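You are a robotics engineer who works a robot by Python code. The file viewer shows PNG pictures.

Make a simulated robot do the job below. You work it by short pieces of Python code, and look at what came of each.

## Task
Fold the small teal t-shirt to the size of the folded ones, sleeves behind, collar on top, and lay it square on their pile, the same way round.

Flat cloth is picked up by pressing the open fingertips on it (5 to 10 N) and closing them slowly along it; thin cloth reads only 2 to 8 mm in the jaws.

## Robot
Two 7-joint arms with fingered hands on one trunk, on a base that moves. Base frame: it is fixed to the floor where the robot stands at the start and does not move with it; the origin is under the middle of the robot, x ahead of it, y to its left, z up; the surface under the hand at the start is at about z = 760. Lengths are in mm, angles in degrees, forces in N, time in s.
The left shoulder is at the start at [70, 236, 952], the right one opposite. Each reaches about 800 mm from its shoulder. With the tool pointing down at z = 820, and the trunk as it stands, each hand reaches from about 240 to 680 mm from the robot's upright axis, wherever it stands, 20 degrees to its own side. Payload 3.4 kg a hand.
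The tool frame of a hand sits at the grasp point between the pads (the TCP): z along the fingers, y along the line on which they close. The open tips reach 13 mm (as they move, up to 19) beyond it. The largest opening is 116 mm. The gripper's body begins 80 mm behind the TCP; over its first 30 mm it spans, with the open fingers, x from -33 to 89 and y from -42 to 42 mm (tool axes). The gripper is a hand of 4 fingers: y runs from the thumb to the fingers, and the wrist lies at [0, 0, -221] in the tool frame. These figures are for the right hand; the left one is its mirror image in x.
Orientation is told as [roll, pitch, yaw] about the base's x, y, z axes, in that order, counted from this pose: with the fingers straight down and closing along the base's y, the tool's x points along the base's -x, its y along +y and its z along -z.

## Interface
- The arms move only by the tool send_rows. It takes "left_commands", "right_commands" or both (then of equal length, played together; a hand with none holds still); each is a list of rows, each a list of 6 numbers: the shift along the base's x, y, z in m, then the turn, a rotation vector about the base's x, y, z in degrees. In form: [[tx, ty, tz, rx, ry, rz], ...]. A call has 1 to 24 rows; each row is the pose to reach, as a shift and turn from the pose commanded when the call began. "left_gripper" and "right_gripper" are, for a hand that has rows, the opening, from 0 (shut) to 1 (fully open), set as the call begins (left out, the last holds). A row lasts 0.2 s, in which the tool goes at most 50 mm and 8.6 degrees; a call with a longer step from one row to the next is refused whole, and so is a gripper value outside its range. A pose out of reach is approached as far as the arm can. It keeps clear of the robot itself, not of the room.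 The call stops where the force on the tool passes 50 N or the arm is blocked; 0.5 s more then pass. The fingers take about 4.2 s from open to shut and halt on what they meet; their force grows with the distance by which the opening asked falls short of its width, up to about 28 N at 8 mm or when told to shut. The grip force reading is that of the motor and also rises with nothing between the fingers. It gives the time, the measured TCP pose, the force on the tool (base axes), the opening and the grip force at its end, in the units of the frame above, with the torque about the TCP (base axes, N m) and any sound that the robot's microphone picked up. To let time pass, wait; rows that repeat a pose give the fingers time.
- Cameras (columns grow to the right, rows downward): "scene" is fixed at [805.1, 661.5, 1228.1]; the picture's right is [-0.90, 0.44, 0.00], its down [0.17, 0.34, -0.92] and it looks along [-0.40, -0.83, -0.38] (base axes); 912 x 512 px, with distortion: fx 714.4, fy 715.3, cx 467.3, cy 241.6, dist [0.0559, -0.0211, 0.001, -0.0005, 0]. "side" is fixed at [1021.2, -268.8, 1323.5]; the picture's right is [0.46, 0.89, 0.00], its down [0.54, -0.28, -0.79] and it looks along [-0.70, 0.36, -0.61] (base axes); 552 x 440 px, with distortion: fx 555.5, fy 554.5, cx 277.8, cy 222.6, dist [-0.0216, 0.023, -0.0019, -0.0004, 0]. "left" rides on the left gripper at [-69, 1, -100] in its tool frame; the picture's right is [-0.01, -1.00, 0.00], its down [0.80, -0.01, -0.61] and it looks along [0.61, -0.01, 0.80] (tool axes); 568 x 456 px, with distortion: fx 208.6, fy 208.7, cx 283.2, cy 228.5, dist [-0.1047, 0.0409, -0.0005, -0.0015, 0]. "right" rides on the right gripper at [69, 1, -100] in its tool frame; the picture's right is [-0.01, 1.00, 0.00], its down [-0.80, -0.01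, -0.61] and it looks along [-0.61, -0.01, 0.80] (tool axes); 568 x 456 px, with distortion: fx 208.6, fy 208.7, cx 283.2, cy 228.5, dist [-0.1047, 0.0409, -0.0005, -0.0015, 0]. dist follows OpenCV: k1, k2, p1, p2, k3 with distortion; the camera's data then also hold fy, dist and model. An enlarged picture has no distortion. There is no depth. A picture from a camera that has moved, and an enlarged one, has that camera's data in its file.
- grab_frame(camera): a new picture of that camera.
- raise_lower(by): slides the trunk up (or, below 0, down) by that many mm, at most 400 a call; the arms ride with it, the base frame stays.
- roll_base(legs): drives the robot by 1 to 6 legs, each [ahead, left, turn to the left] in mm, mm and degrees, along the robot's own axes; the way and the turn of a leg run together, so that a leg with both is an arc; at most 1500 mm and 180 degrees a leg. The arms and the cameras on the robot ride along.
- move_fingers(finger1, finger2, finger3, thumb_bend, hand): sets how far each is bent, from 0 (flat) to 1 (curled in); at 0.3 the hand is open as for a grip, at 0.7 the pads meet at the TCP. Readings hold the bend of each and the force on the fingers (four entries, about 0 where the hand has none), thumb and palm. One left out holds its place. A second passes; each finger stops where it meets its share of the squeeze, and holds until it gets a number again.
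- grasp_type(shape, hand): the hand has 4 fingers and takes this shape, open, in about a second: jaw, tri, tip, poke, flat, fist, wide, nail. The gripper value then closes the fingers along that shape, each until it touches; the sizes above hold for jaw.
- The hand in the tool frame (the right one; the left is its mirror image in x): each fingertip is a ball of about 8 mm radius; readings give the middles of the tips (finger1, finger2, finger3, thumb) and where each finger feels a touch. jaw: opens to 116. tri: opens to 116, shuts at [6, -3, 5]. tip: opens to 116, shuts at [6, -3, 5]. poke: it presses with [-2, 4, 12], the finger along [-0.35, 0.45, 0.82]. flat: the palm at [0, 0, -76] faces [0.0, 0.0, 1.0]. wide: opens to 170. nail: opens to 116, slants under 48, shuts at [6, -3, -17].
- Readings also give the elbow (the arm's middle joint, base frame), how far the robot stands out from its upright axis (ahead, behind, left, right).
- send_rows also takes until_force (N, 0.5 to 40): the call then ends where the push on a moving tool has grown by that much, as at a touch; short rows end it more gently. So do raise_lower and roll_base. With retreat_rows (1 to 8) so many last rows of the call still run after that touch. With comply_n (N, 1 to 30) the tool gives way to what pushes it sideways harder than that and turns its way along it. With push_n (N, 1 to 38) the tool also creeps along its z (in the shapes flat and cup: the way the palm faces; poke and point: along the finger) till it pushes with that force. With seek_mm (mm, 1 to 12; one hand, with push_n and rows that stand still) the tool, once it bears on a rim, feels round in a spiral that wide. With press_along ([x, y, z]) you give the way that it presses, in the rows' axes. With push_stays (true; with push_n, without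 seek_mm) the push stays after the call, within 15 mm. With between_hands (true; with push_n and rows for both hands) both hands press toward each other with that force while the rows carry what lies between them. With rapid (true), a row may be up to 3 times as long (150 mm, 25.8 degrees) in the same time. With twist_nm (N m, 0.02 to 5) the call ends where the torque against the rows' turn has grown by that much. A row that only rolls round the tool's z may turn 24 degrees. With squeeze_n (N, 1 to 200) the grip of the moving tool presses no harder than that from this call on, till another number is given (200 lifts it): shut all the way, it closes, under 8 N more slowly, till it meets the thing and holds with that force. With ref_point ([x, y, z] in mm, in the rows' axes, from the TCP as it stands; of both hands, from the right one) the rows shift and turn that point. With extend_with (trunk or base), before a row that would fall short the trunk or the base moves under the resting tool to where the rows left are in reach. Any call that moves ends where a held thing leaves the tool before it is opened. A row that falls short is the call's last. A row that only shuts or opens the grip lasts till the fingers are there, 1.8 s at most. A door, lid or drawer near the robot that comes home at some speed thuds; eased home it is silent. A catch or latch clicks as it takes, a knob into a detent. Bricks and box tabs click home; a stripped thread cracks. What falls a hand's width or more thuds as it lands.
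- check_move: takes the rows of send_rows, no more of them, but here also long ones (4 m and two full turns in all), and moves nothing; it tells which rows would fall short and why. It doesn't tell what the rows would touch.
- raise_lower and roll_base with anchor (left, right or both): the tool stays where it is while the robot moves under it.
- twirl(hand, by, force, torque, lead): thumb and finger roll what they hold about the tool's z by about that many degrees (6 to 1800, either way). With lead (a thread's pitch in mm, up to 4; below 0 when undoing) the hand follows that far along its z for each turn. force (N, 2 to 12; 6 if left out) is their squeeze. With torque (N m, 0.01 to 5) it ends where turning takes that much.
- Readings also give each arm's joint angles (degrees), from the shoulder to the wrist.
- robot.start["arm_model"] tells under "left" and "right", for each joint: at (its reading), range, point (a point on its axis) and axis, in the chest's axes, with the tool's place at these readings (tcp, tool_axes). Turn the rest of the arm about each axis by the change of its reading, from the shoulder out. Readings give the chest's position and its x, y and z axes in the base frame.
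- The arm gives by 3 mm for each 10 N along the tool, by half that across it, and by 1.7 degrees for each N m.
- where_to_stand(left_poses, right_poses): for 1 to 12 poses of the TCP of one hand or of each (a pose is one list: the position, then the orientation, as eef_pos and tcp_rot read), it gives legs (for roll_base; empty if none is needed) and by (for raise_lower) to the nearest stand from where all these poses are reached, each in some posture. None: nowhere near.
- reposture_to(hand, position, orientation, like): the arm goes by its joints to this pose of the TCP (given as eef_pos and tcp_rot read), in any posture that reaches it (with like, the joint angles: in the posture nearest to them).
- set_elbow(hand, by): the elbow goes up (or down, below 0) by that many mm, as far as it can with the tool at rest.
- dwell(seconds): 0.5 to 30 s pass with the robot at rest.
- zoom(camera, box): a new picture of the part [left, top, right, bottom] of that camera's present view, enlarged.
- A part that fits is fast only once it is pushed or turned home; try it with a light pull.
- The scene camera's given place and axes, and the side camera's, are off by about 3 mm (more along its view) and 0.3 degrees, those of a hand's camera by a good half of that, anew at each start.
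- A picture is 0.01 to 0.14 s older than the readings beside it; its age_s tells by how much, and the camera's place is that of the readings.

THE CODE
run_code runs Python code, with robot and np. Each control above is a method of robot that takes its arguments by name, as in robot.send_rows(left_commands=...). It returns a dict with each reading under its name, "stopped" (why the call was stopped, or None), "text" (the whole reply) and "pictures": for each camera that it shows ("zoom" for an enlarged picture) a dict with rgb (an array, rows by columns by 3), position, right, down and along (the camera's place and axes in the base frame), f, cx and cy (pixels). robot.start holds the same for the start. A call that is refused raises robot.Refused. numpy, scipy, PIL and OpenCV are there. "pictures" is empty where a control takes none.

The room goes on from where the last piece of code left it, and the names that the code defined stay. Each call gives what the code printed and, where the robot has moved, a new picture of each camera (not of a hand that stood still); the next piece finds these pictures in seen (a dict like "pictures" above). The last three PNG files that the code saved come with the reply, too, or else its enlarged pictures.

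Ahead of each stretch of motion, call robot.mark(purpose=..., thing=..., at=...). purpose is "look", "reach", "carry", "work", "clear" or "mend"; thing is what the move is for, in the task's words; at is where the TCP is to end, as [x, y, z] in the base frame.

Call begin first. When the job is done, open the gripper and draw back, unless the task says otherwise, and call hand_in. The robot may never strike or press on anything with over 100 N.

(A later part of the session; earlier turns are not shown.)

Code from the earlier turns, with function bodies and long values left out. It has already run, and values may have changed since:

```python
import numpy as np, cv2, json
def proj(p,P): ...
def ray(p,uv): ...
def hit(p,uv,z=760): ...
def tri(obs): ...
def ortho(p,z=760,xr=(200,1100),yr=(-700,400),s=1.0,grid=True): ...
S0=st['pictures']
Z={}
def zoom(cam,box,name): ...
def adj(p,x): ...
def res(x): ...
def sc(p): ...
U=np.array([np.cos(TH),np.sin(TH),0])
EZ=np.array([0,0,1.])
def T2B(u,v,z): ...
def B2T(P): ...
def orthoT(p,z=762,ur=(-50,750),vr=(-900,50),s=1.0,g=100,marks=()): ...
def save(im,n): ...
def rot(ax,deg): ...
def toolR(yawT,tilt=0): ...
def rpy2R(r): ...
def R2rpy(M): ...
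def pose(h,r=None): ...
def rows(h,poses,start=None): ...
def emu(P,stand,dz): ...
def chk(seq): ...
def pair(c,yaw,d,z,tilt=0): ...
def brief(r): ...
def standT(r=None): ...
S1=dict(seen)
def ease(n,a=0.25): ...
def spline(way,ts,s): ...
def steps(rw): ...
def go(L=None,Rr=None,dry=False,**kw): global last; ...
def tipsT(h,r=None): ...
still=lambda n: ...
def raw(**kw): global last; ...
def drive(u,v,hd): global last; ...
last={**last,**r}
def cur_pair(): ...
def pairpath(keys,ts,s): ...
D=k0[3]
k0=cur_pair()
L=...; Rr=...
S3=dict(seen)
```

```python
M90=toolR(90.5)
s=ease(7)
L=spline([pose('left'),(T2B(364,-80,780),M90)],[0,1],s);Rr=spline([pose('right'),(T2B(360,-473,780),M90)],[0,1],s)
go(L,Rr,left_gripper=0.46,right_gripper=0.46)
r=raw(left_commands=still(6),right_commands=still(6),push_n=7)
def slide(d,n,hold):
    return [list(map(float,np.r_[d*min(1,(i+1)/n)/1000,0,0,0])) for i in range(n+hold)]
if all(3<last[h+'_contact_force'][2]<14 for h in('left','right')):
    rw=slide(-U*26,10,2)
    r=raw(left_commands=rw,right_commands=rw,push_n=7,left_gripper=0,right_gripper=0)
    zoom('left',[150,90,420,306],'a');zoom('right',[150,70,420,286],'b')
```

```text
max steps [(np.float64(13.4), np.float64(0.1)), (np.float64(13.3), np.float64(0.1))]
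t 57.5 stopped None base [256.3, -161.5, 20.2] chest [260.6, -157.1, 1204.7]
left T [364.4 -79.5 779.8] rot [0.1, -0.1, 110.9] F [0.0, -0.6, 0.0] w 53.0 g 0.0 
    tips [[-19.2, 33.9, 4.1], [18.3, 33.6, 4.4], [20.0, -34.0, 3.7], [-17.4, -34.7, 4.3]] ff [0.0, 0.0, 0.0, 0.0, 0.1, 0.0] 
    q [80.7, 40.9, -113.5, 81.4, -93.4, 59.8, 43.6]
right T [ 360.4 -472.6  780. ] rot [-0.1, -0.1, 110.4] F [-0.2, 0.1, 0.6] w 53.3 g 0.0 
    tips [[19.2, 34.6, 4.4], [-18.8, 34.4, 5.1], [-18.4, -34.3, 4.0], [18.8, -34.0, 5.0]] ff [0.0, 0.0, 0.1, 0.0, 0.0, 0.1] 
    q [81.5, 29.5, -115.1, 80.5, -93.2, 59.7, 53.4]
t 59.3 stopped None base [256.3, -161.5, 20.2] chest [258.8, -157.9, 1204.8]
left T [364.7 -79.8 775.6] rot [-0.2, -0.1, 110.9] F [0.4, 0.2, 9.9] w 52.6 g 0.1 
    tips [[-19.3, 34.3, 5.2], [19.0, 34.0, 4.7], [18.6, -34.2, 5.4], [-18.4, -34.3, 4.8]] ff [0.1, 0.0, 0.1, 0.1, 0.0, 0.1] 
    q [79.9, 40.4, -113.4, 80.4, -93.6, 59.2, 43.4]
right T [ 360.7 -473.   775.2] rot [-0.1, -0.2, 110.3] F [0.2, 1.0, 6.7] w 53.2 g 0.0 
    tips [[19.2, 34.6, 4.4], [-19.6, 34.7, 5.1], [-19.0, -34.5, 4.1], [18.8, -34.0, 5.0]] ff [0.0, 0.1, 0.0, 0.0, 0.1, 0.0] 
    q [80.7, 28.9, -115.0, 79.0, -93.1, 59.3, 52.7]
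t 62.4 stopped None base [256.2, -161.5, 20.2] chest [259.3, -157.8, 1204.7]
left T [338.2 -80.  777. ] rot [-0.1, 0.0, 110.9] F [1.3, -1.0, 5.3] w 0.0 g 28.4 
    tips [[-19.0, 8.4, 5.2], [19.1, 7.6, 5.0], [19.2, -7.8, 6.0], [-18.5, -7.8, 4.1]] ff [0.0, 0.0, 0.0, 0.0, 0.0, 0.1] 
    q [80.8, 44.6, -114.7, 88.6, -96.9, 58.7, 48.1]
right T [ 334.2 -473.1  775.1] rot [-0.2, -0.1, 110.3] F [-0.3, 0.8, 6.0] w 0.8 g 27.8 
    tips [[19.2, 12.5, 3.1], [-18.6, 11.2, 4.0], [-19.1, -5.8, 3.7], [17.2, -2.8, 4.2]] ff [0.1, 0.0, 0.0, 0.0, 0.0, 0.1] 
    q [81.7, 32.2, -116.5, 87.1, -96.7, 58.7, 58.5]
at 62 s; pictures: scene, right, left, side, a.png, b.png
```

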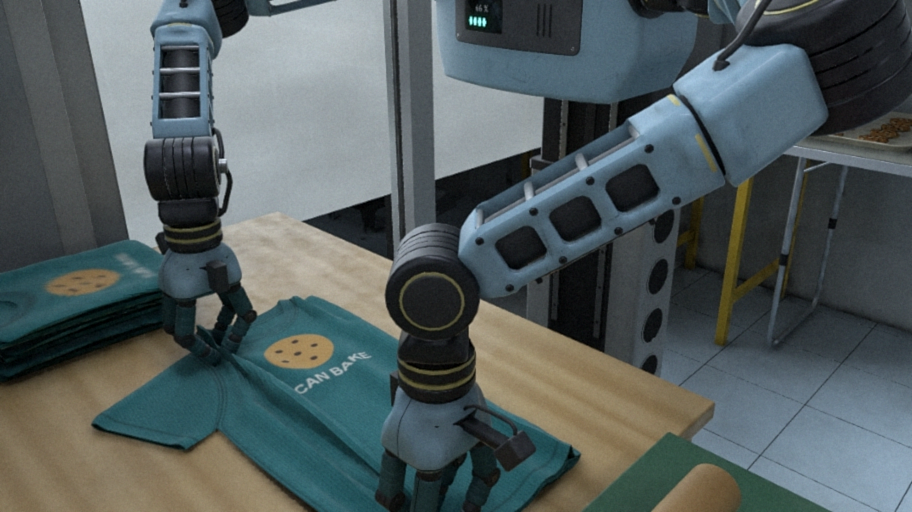

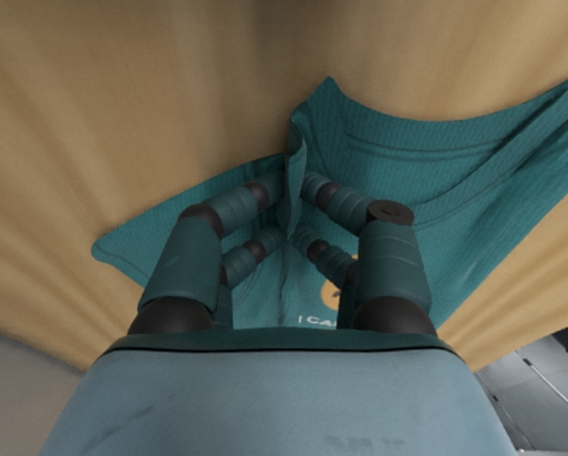

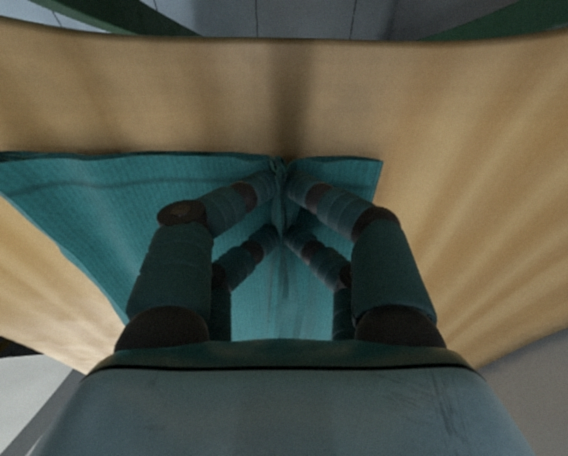

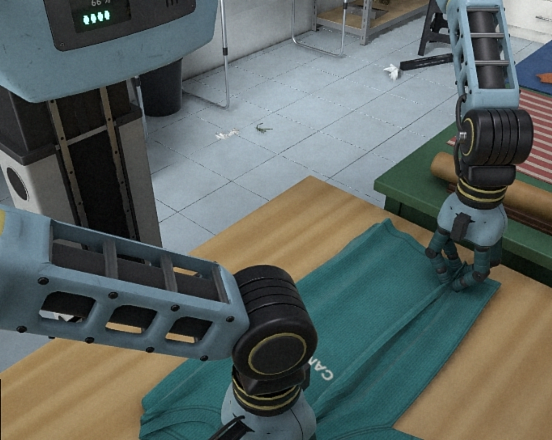

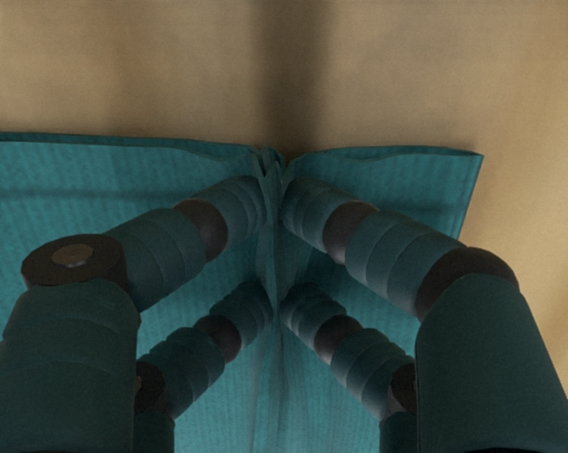

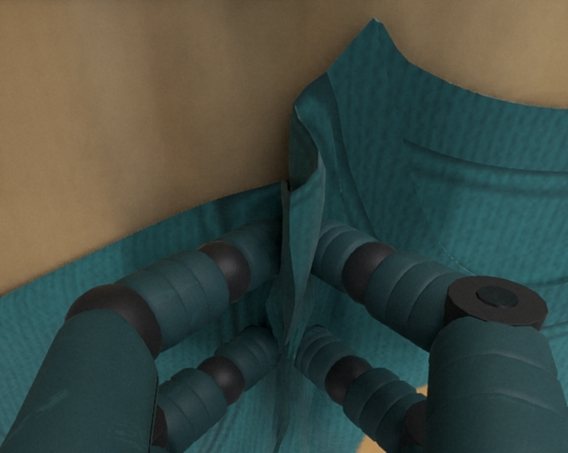

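```python
robot.mark(purpose='work',thing='small teal t-shirt: fold the second side and sleeve behind',at=[float(v) for v in T2B(342,-473,783)])
k0=cur_pair();print(k0);D=k0[3]
kk=lambda u,z,t=0:[u,k0[1],k0[2],D,z,t]
L,Rr=pairpath([k0,kk(312,810),kk(186,930)],[0,.2,1],ease(13,.2))
go(L,Rr)
zoom('scene',[150,130,620,512],'a')
```

```text
[ 336.2 -276.5   89.4  393.1  776.    -0.1]
max steps [(np.float64(21.4), np.float64(1.2)), (np.float64(21.4), np.float64(0.6))]
t 65.6 stopped None base [256.3, -161.5, 20.2] chest [259.3, -157.4, 1207.2]
left T [188.1 -79.7 927.6] rot [-0.1, 0.1, 109.5] F [-0.3, -0.7, -0.5] w 0.0 g 27.9 
    tips [[-19.0, 8.4, 5.2], [19.1, 7.6, 5.0], [19.7, -8.7, 5.9], [-18.5, -7.8, 4.1]] ff [0.0, 0.0, 0.0, 0.1, 0.1, 0.0] 
    q [98.1, 75.0, -111.6, 138.3, -99.2, 79.1, 63.1]
right T [ 184.4 -472.3  927.5] rot [0.2, 0.2, 110.0] F [0.1, 0.7, -0.3] w 0.7 g 28.0 
    tips [[19.2, 12.5, 3.1], [-18.6, 11.2, 4.0], [-19.1, -5.8, 3.7], [17.2, -2.8, 4.2]] ff [0.0, 0.1, 0.0, 0.1, 0.1, 0.0] 
    q [100.6, 53.2, -113.3, 135.9, -96.2, 75.4, 82.4]
at 66 s; pictures: scene, right, left, side, a.png
```

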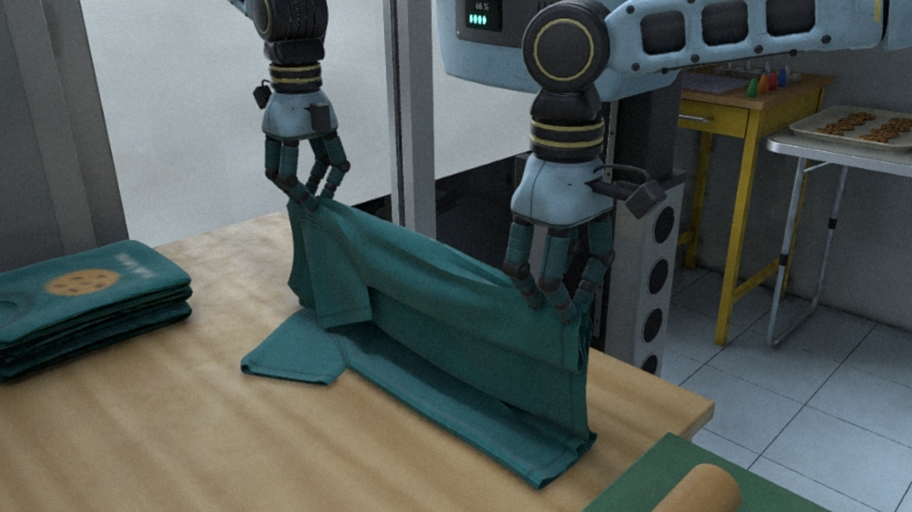

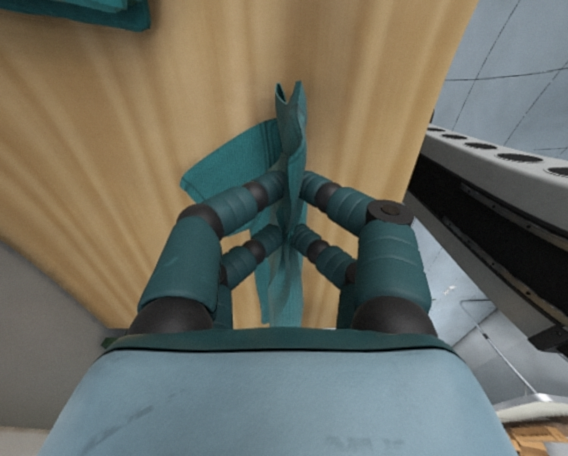

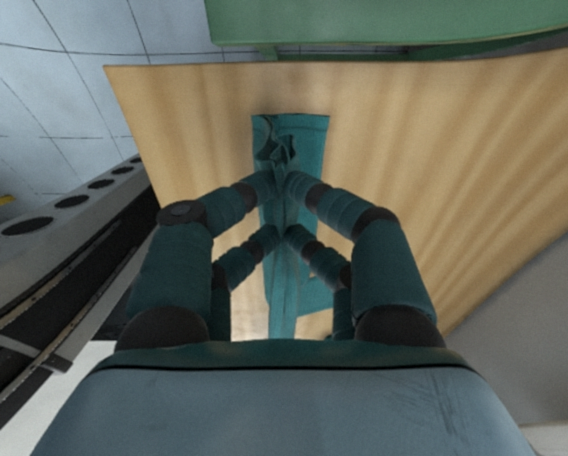

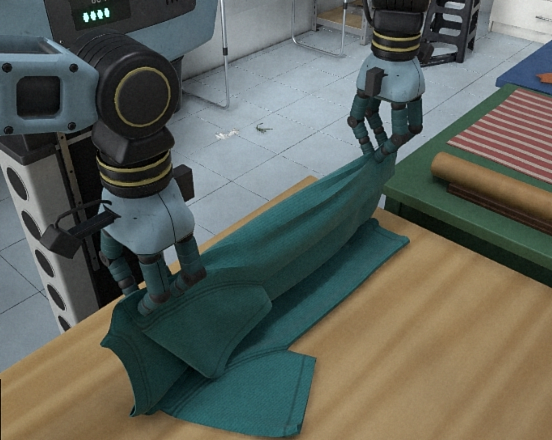

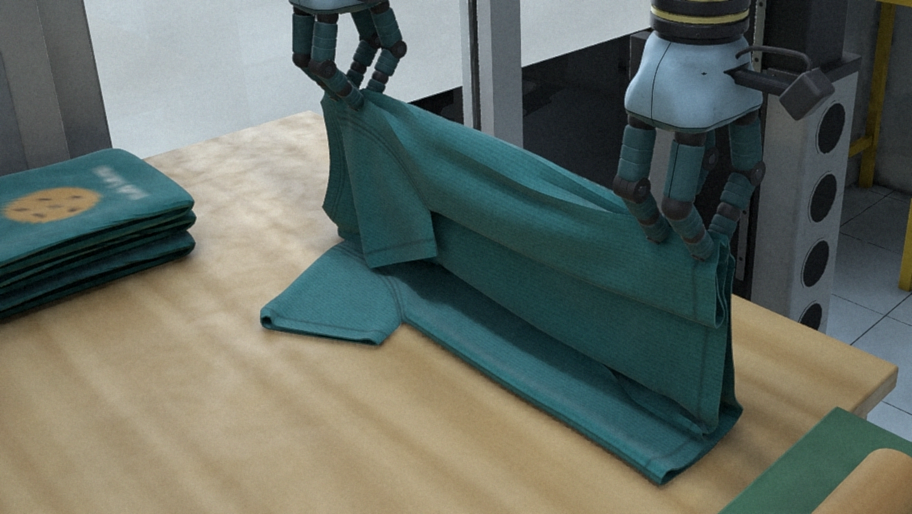

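```python
zoom('scene',[420,280,780,495],'a');zoom('left',[235,100,345,190],'b');zoom('side',[80,240,340,440],'c')
```

```text
at 67 s; pictures: a.png, b.png, c.png
```

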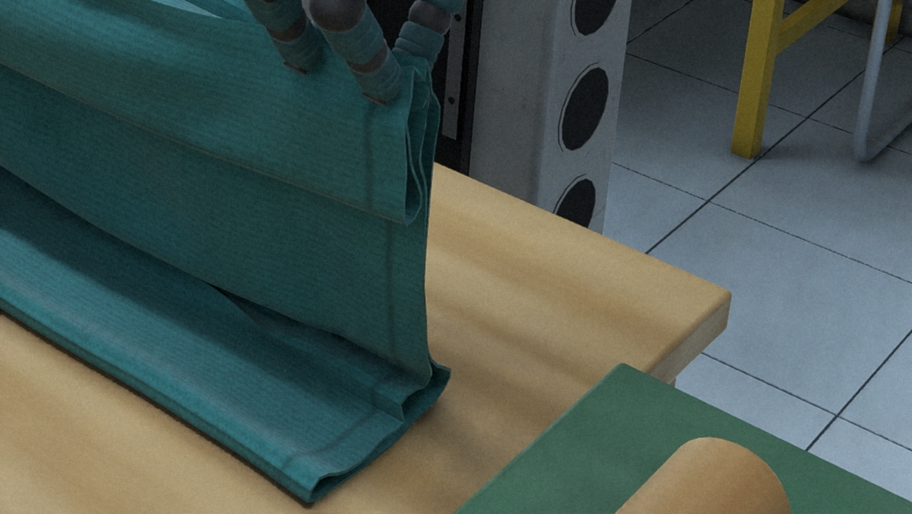

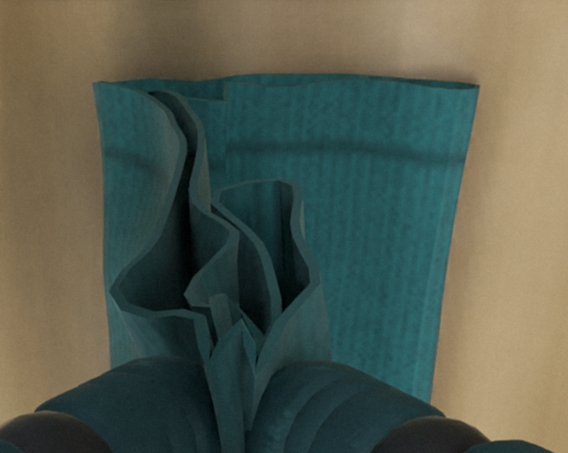

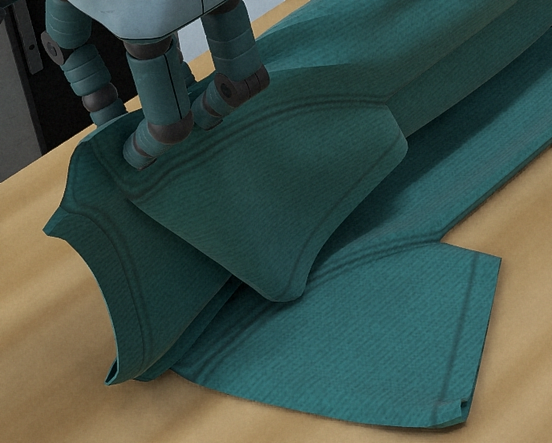

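```python
k0=cur_pair();print(k0)
kk=lambda u,z,t=0:[u,k0[1],k0[2],D,z,t]
L,Rr=pairpath([k0,kk(263,850,9),kk(344,782,14)],[0,.5,1],ease(14,.2))
if go(L,Rr,dry=True):
    go(L,Rr)
    zoom('scene',[150,230,620,512],'a')
```

```text
[ 186.2 -276.    89.5  392.6  927.5   -0.1]
max steps [(np.float64(19.6), np.float64(1.8)), (np.float64(19.6), np.float64(1.8))]
['every row is in reach', 'left fingertips at the last pose, as now bent (base frame): [[613.0, 248.0, 779.0], [627.0, 212.0, 779.0], [642.0, 218.0, 774.0], [629.0, 252.0, 776.0]]', 'right fingertips at the last pose, as now bent (base frame): [[756.0, -160.0, 782.0], [744.0, -123.0, 781.0], [760.0, -118.0, 777.0], [770.0, -154.0, 777.0]]']
max steps [(np.float64(19.6), np.float64(1.8)), (np.float64(19.6), np.float64(1.8))]
t 70.0 stopped None base [256.2, -161.5, 20.2] chest [260.3, -157.4, 1205.4]
left T [345.8 -79.7 782.5] rot [14.0, 0.0, 109.9] F [-0.7, -0.6, 2.4] w 0.0 g 28.3 
    tips [[-19.0, 8.4, 5.2], [19.1, 7.6, 5.0], [19.4, -8.5, 5.9], [-17.9, -6.7, 4.6]] ff [0.0, 0.0, 0.1, 0.0, 0.0, 0.0] 
    q [78.6, 34.6, -111.6, 68.7, -80.5, 72.1, 31.9]
right T [ 341.7 -473.   781.9] rot [13.9, 0.0, 109.9] F [-0.4, 0.7, 0.5] w 0.8 g 27.5 
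    tips [[19.2, 12.5, 3.1], [-18.6, 11.2, 4.0], [-18.9, -6.6, 2.5], [17.2, -2.8, 4.2]] ff [0.0, 0.0, 0.1, 0.0, 0.1, 0.0] 
    q [78.4, 24.3, -111.7, 67.5, -79.8, 71.6, 41.5]
at 70 s; pictures: scene, right, left, side, a.png
```

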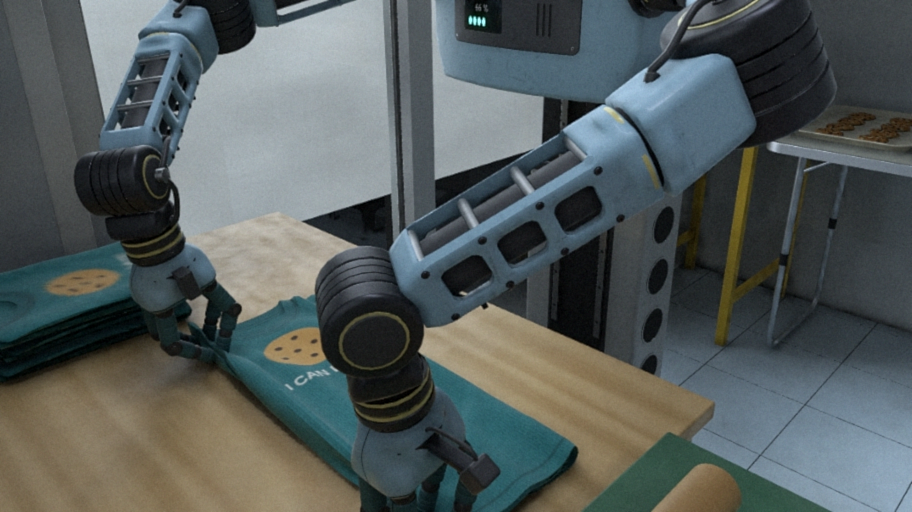

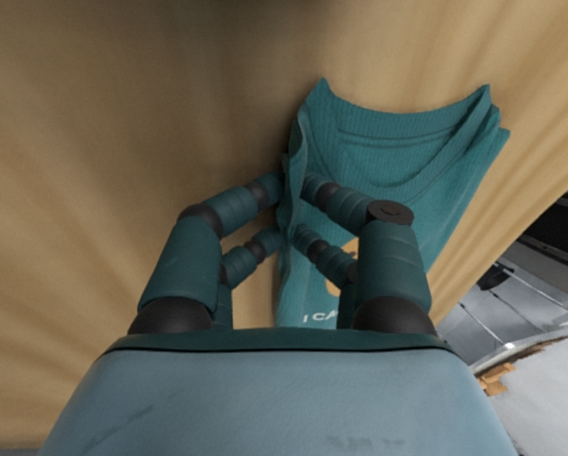

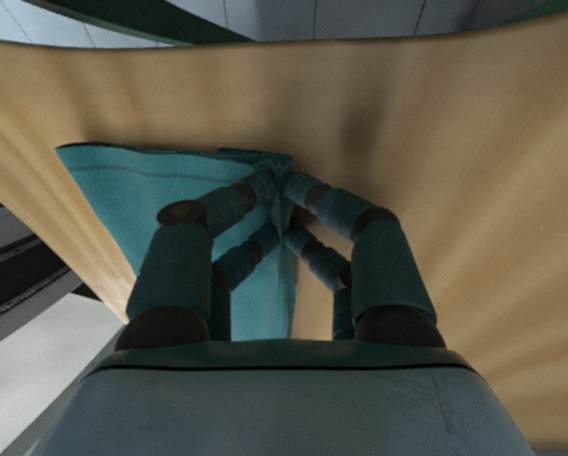

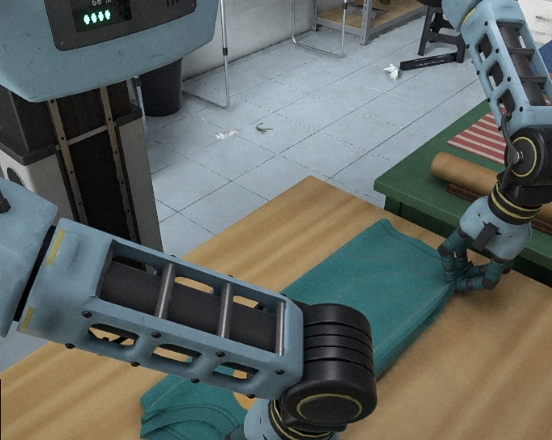

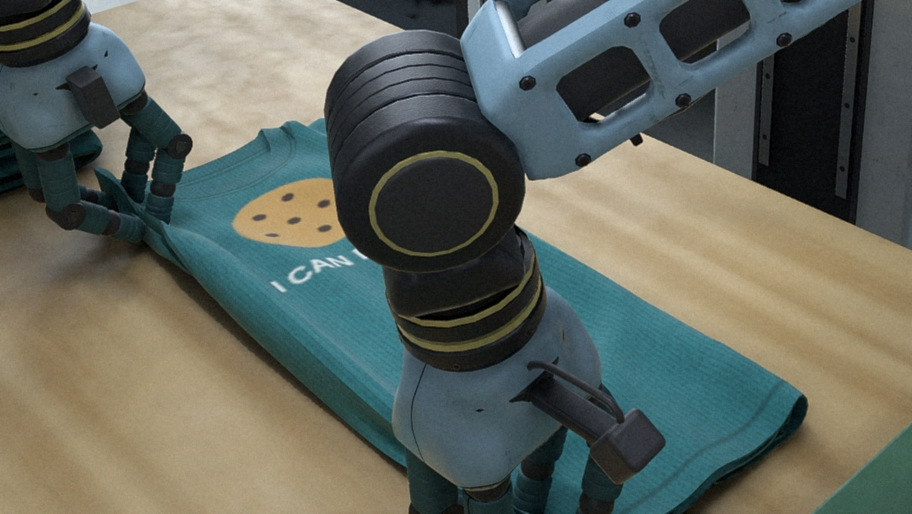

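```python
k0=cur_pair();print(k0)
n=24;s=np.arange(1,n+1)
l0=pose('left');r0=pose('right')
M0=toolR(-0.5)
ts=[0,6,10,17,24]
L=spline([l0,(T2B(364,-80,786),toolR(89.5,13)),(T2B(366,-84,825),toolR(88,9)),(T2B(352,-190,875),toolR(44,2)),(T2B(329,-289,850),M0)],ts,s)
Rr=spline([r0,(T2B(360,-473,786),toolR(89.5,13)),(T2B(360,-470,825),toolR(88,9)),(T2B(255,-390,875),toolR(44,2)),(T2B(204,-289,850),M0)],ts,s)
if go(L,Rr,dry=True):
    robot.mark(purpose='reach',thing='small teal t-shirt: middle fold line',at=[float(v) for v in T2B(204,-289,780)])
    go(L,Rr,left_gripper=0.54,right_gripper=0.54)
```

```text
[ 343.7 -276.4   89.4  393.4  782.2   14. ]
max steps [(np.float64(21.0), np.float64(6.4)), (np.float64(25.9), np.float64(6.4))]
['every row is in reach', 'left fingertips at the last pose, as now bent (base frame): [[700.0, 46.0, 845.0], [665.0, 32.0, 844.0], [670.0, 17.0, 843.0], [705.0, 31.0, 846.0]]', 'right fingertips at the last pose, as now bent (base frame): [[547.0, -7.0, 847.0], [583.0, 4.0, 846.0], [589.0, -12.0, 847.0], [553.0, -21.0, 846.0]]']
max steps [(np.float64(21.0), np.float64(6.4)), (np.float64(25.9), np.float64(6.4))]
t 76.6 stopped None base [256.3, -161.5, 20.2] chest [260.2, -157.3, 1207.4]
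left T [ 329.3 -288.8  849.4] rot [0.2, -0.1, 19.7] F [-0.7, -0.1, 0.1] w 62.3 g 0.1 
    tips [[-18.8, 40.7, 4.1], [18.1, 39.0, 4.3], [18.4, -39.4, 4.6], [-18.2, -39.0, 4.0]] ff [0.1, 0.0, 0.0, 0.0, 0.0, 0.1] 
    q [85.6, 16.1, -108.6, 84.6, -92.9, 70.0, -20.7]
right T [ 204.1 -288.9  850.4] rot [0.2, 0.2, 19.4] F [0.0, 0.1, 0.4] w 62.8 g 0.0 
    tips [[19.3, 39.6, 4.5], [-18.3, 40.6, 4.5], [-18.4, -39.5, 4.6], [17.9, -38.5, 4.9]] ff [0.0, 0.0, 0.0, 0.1, 0.0, 0.0] 
    q [47.3, 11.9, -75.2, 103.8, -130.2, 101.9, 172.6]
at 77 s; pictures: scene, right, left, side
```

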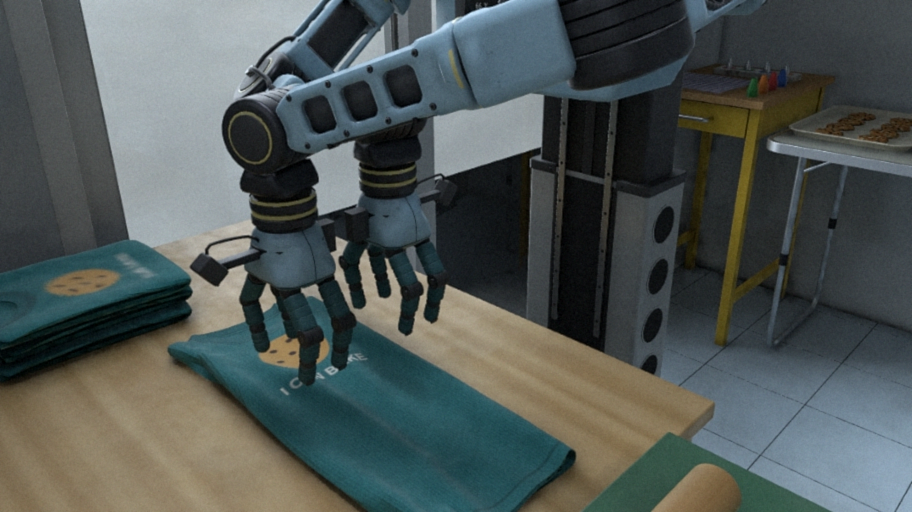

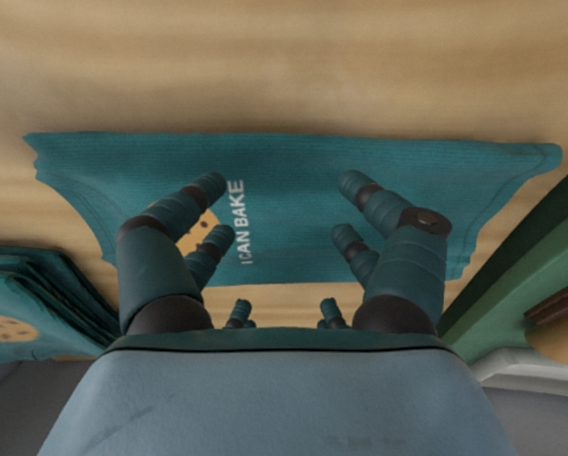

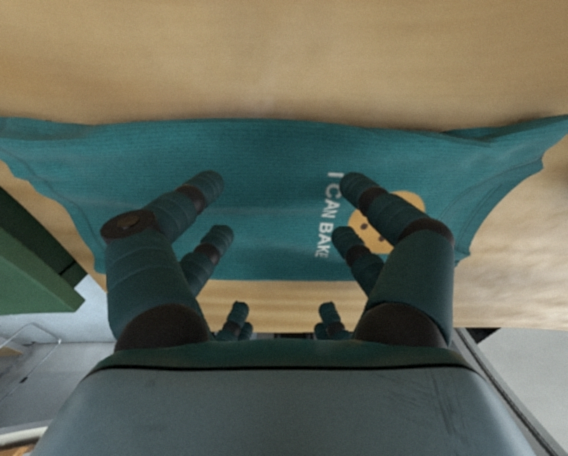

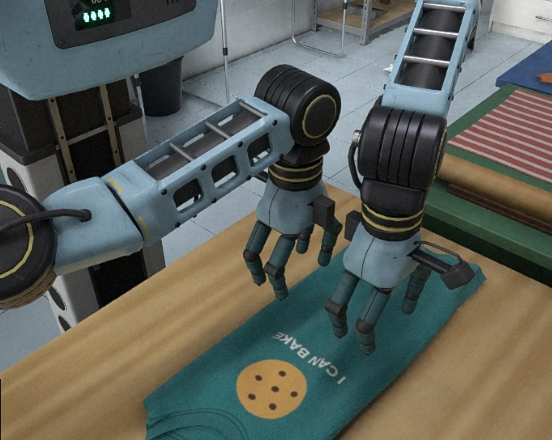

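```python
S4=dict(seen)
a=orthoT(S4['left'],768,(130,410),(-580,-10),2.2,20,np.vstack([tipsT('left'),tipsT('right')]));b=orthoT(S4['right'],768,(130,410),(-580,-10),2.2,20)
save(np.vstack([a,b]),'a')
zoom('scene',[150,280,590,512],'b')
save(np.vstack([orthoT(sc(S4['scene']),768,(130,410),(-580,-10),2,20),orthoT(S4['side'],768,(130,410),(-580,-10),2,20)]),'c')
```

```text
at 77 s; pictures: a.png, b.png, c.png
```

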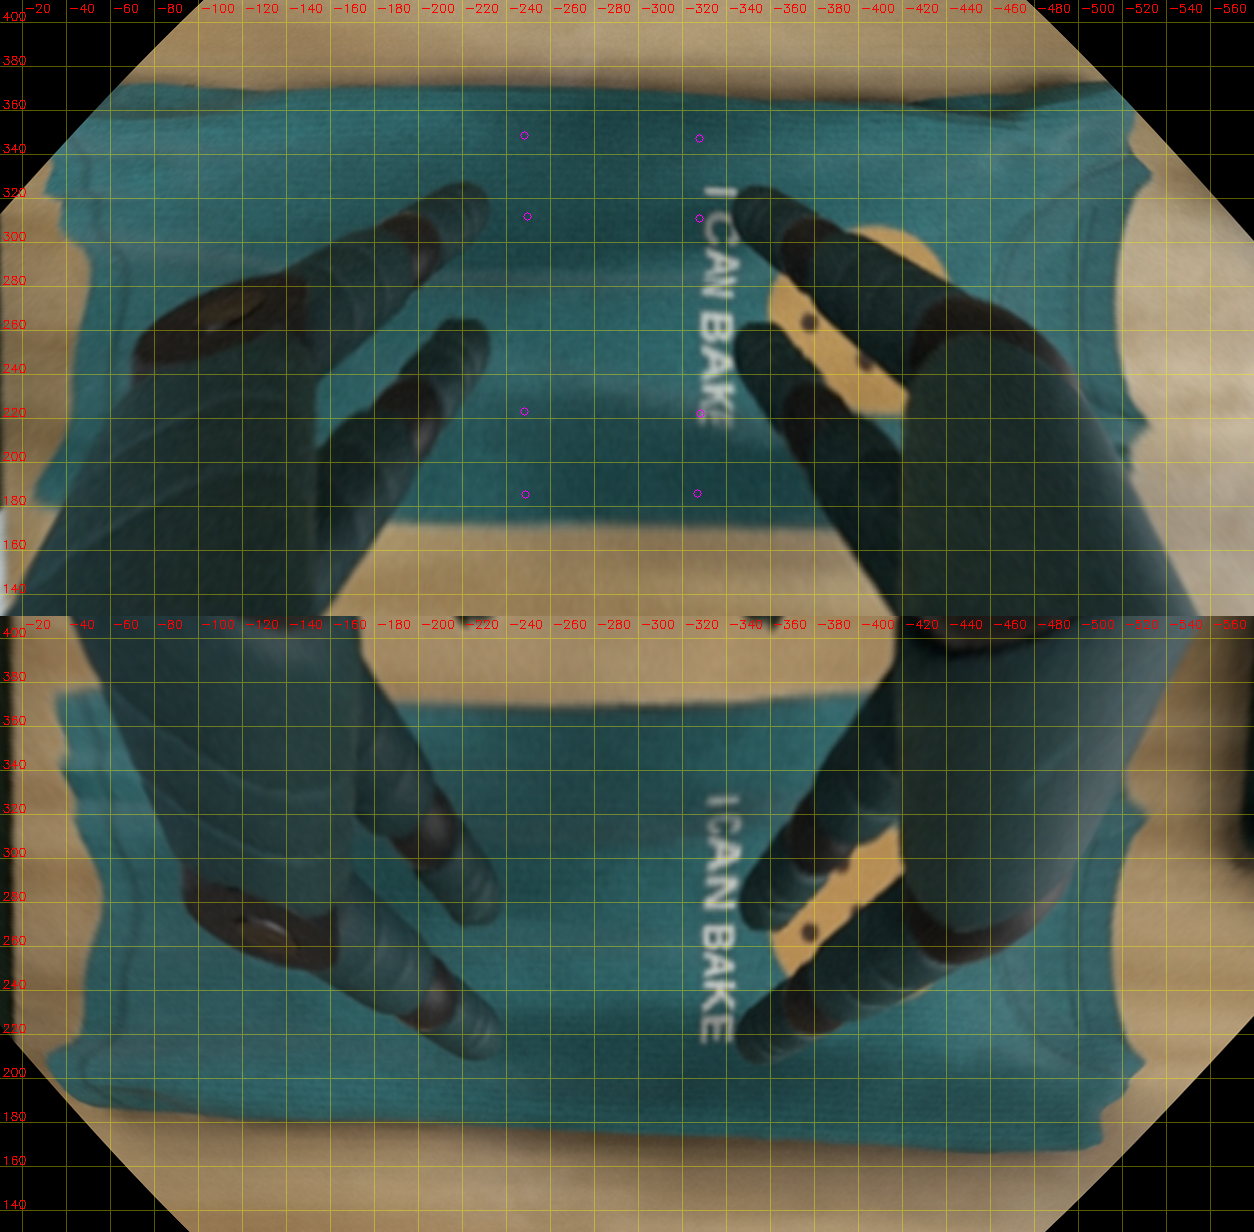

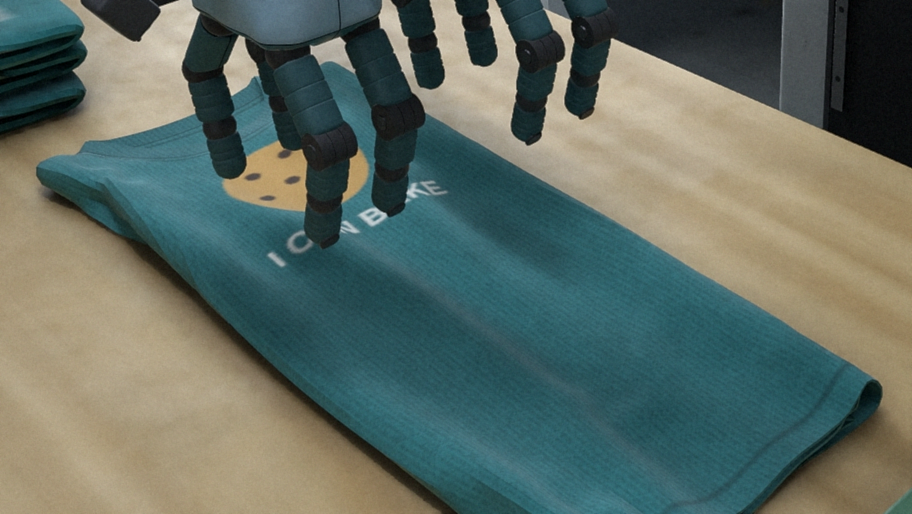

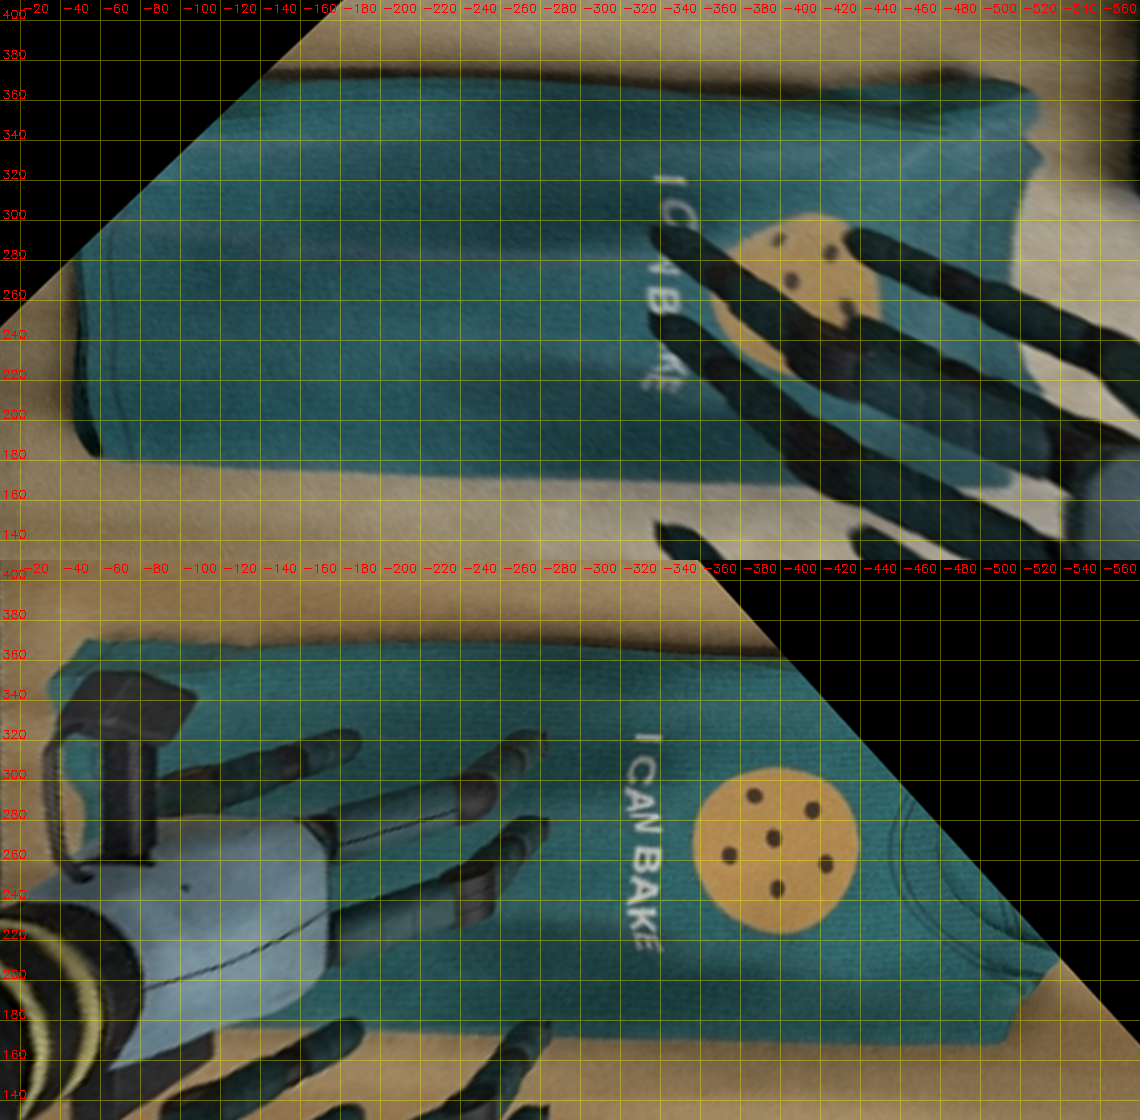

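```python
print('door sill',[B2T(hit(Z['r_legR'],uv,0)) for uv in [(228,236),(60,30)]])
M0=toolR(0.3)
s=ease(6)
L=spline([pose('left'),(T2B(334,-290.5,784),M0)],[0,1],s);Rr=spline([pose('right'),(T2B(209,-290,784),M0)],[0,1],s)
if go(L,Rr,dry=True):
    go(L,Rr)
    r=raw(left_commands=still(7),right_commands=still(7),push_n=8)
    zoom('left',[150,90,420,306],'a');zoom('right',[150,70,420,286],'b')
```

```text
door sill [array([  29.4, -955.6,    0. ]), array([-220.5, -987.5,    0. ])]
max steps [(np.float64(14.6), np.float64(0.2)), (np.float64(14.8), np.float64(0.3))]
['every row is in reach', 'left fingertips at the last pose, as now bent (base frame): [[694.0, 75.0, 780.0], [659.0, 61.0, 779.0], [687.0, -13.0, 780.0], [721.0, 1.0, 780.0]]', 'right fingertips at the last pose, as now bent (base frame): [[542.0, 18.0, 778.0], [577.0, 32.0, 779.0], [606.0, -42.0, 779.0], [571.0, -55.0, 779.0]]']
max steps [(np.float64(14.6), np.float64(0.2)), (np.float64(14.8), np.float64(0.3))]
t 78.3 stopped None base [256.3, -161.5, 20.2] chest [260.2, -157.5, 1207.4]
left T [ 333.3 -290.9  784.2] rot [0.0, 0.0, 20.6] F [0.1, -0.4, 0.4] w 62.3 g 0.1 
    tips [[-18.8, 40.7, 4.1], [18.1, 39.0, 4.3], [18.4, -39.4, 4.6], [-18.2, -39.0, 4.0]] ff [0.0, 0.0, 0.0, 0.0, 0.0, 0.0] 
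    q [78.1, 12.0, -111.2, 75.1, -96.1, 64.3, -22.9]
right T [ 209.3 -290.9  783.6] rot [-0.1, -0.2, 20.9] F [0.4, 0.0, 0.7] w 62.8 g 0.1 
    tips [[19.3, 39.6, 4.5], [-18.3, 40.6, 4.5], [-18.4, -39.5, 4.6], [17.9, -38.5, 4.9]] ff [0.0, 0.1, 0.0, 0.0, 0.1, 0.1] 
    q [43.8, 12.1, -79.9, 95.6, -135.3, 92.4, 167.6]
t 80.3 stopped None base [256.3, -161.5, 20.2] chest [258.7, -158.0, 1207.3]
left T [ 333.4 -290.4  777.2] rot [-0.2, -0.1, 20.6] F [-0.6, 0.6, 7.6] w 63.2 g 0.0 
    tips [[-19.7, 40.3, 4.8], [18.9, 38.8, 4.2], [19.5, -40.8, 4.4], [-18.3, -39.0, 4.5]] ff [0.1, 0.0, 0.0, 0.0, 0.0, 0.0] 
    q [77.2, 11.6, -111.4, 73.8, -96.4, 63.5, -23.5]
right T [ 209.1 -290.4  777.4] rot [0.1, -0.3, 21.0] F [0.6, 0.2, 7.0] w 62.7 g 0.1 
    tips [[19.3, 39.6, 4.5], [-18.7, 39.0, 4.0], [-18.4, -39.5, 4.6], [17.6, -40.3, 5.7]] ff [0.1, 0.1, 0.0, 0.1, 0.1, 0.1] 
    q [43.4, 11.9, -80.2, 94.5, -135.7, 91.3, 167.1]
at 80 s; pictures: scene, right, left, side, a.png, b.png
```

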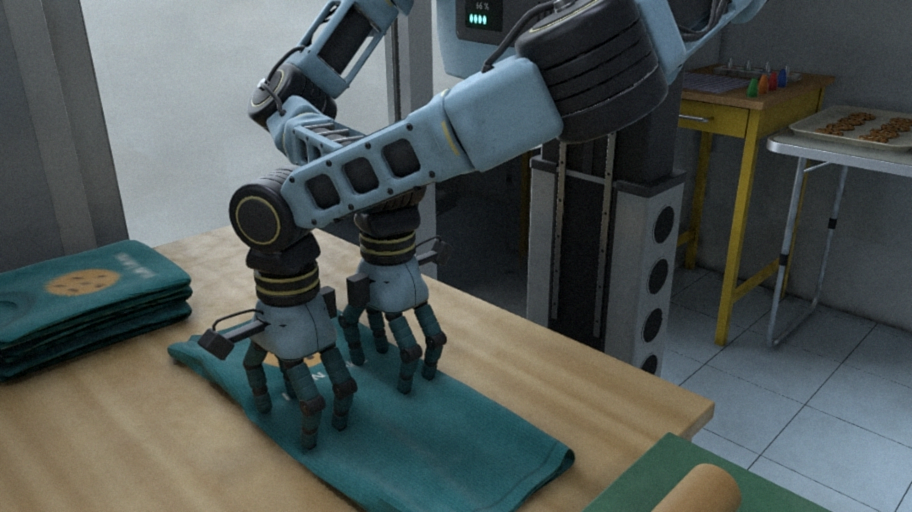

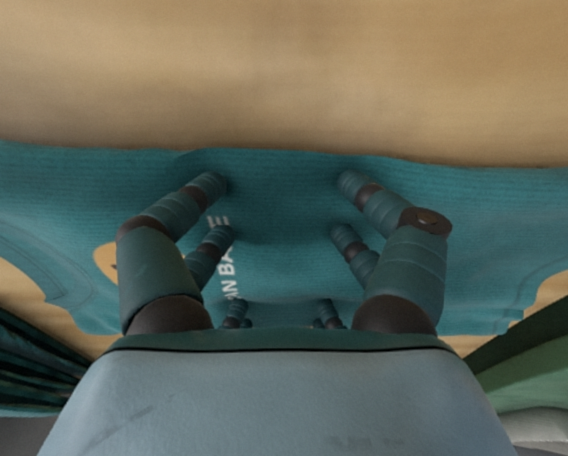

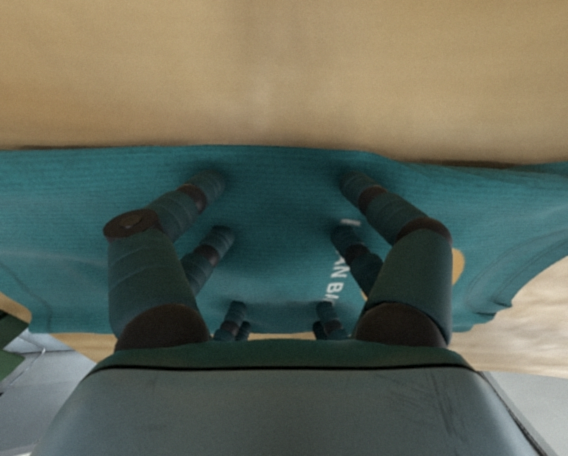

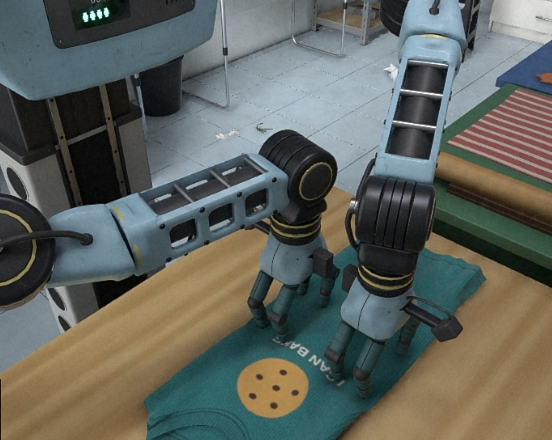

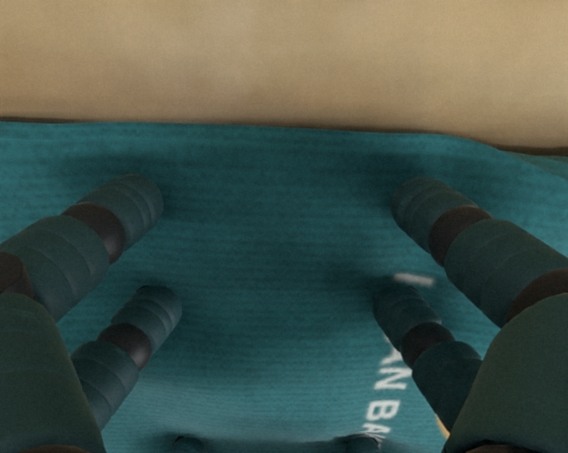

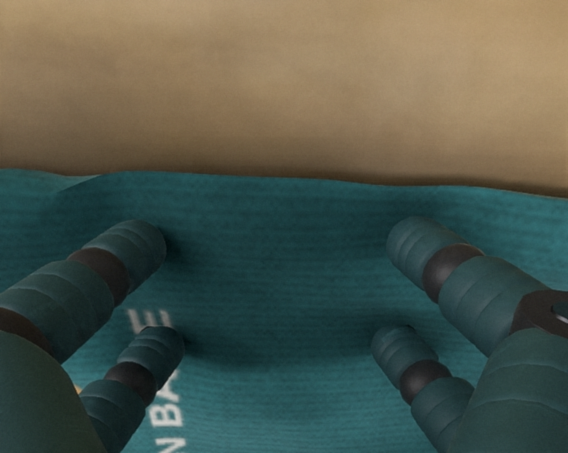

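```python
rw=slide(-EZ*1.0,12,2)
r=raw(left_commands=rw,right_commands=rw,push_n=8,left_gripper=0,right_gripper=0)
zoom('left',[190,100,380,252],'a');zoom('right',[190,100,380,252],'b')
print(last['right_elbow'],B2T(last['right_elbow']),last['stands out'])
```

```text
t 87.2 stopped None base [256.3, -161.5, 20.2] chest [258.7, -158.1, 1207.3]
left T [ 333.3 -290.6  777.6] rot [-0.1, -0.1, 20.6] F [-0.4, -0.6, 7.6] w 5.9 g 28.5 
    tips [[-18.6, 12.9, 4.2], [18.3, 12.3, 4.3], [18.3, -7.8, 3.7], [-17.9, -5.9, 2.4]] ff [0.0, 0.1, 0.0, 0.1, 0.1, 0.0] 
    q [77.2, 11.5, -111.4, 73.7, -96.4, 63.7, -23.6]
right T [ 209.1 -290.2  775.9] rot [0.2, -0.2, 21.1] F [0.7, 1.1, 7.6] w 9.4 g 27.7 
    tips [[19.9, 18.2, 2.7], [-19.1, 11.1, 1.2], [-18.7, -7.5, 0.3], [18.5, 0.0, 1.8]] ff [0.0, 0.1, 0.0, 0.0, 0.0, 0.1] 
    q [43.3, 11.9, -80.2, 94.3, -135.7, 91.0, 166.8]
[594.0, -317.0, 1012.0] [ 122.4 -583.6 1012. ] [570.0, 260.0, 340.0, 320.0]
at 88 s; pictures: scene, right, left, side, a.png, b.png
```

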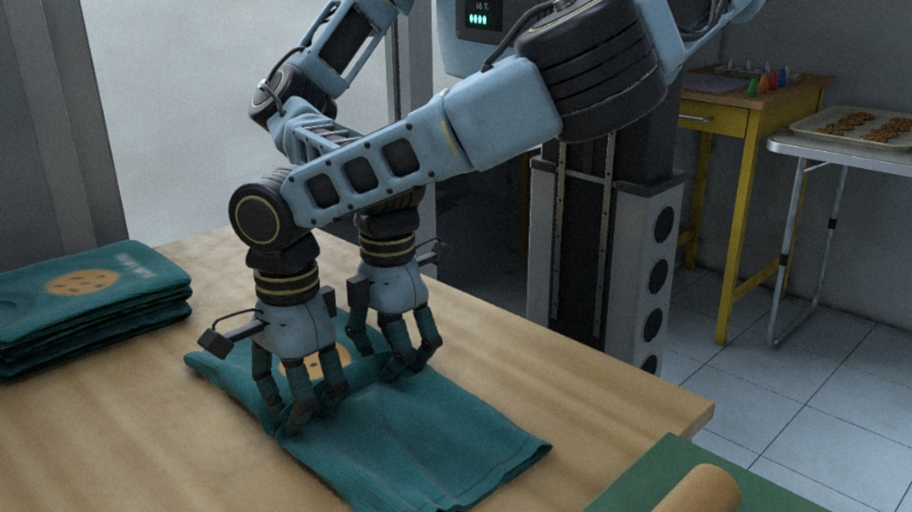

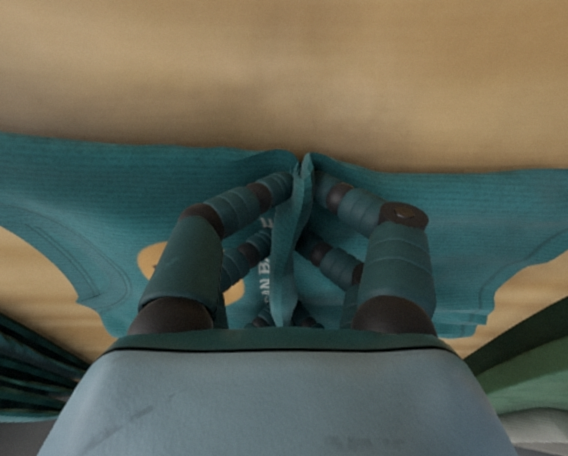

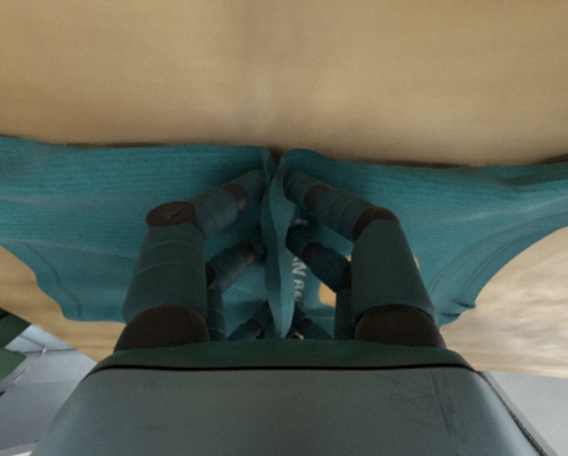

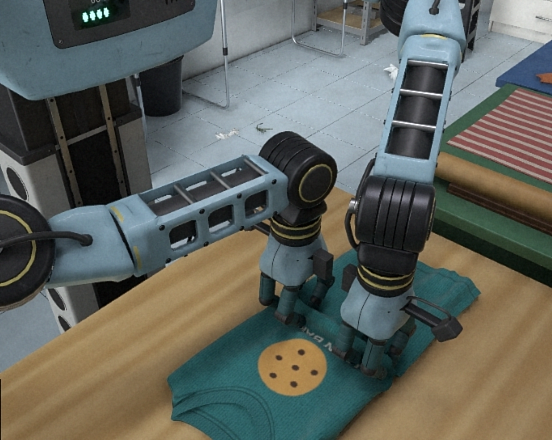

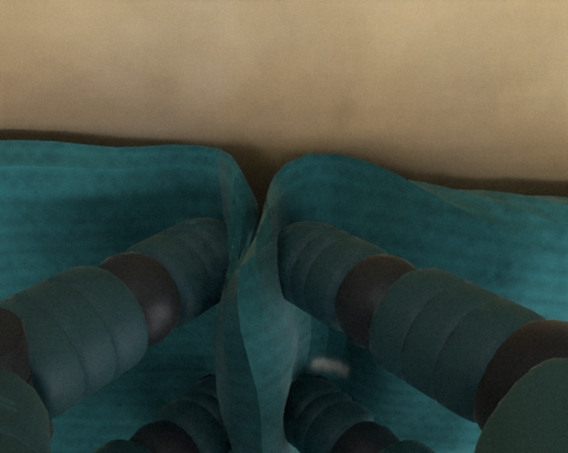

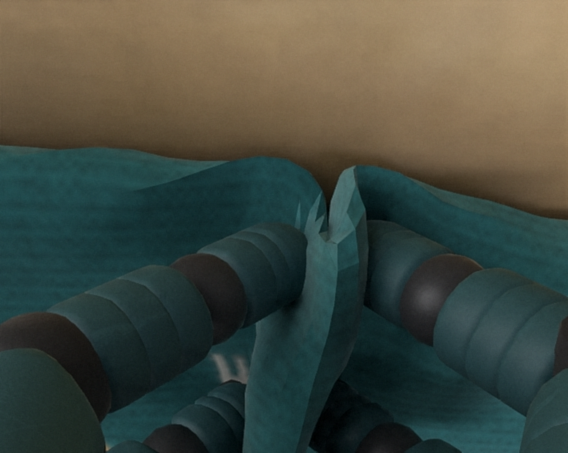

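```python
save(np.hstack([orthoT(S0['right'],0,(-500,900),(-1400,-600),0.6,100),orthoT(S1['right'],0,(-500,900),(-1400,-600),0.6,100),orthoT(S1['left'],0,(-500,900),(-1400,-600),0.6,100)]),'a')
save(cv2.resize(S1['right']['rgb'][0:456,0:300],None,fx=2.2,fy=2.2,interpolation=cv2.INTER_CUBIC),'b')
save(cv2.resize(S0['right']['rgb'][0:456,0:300],None,fx=2.2,fy=2.2,interpolation=cv2.INTER_CUBIC),'c')
```

```text
at 88 s; pictures: a.png, b.png, c.png
```

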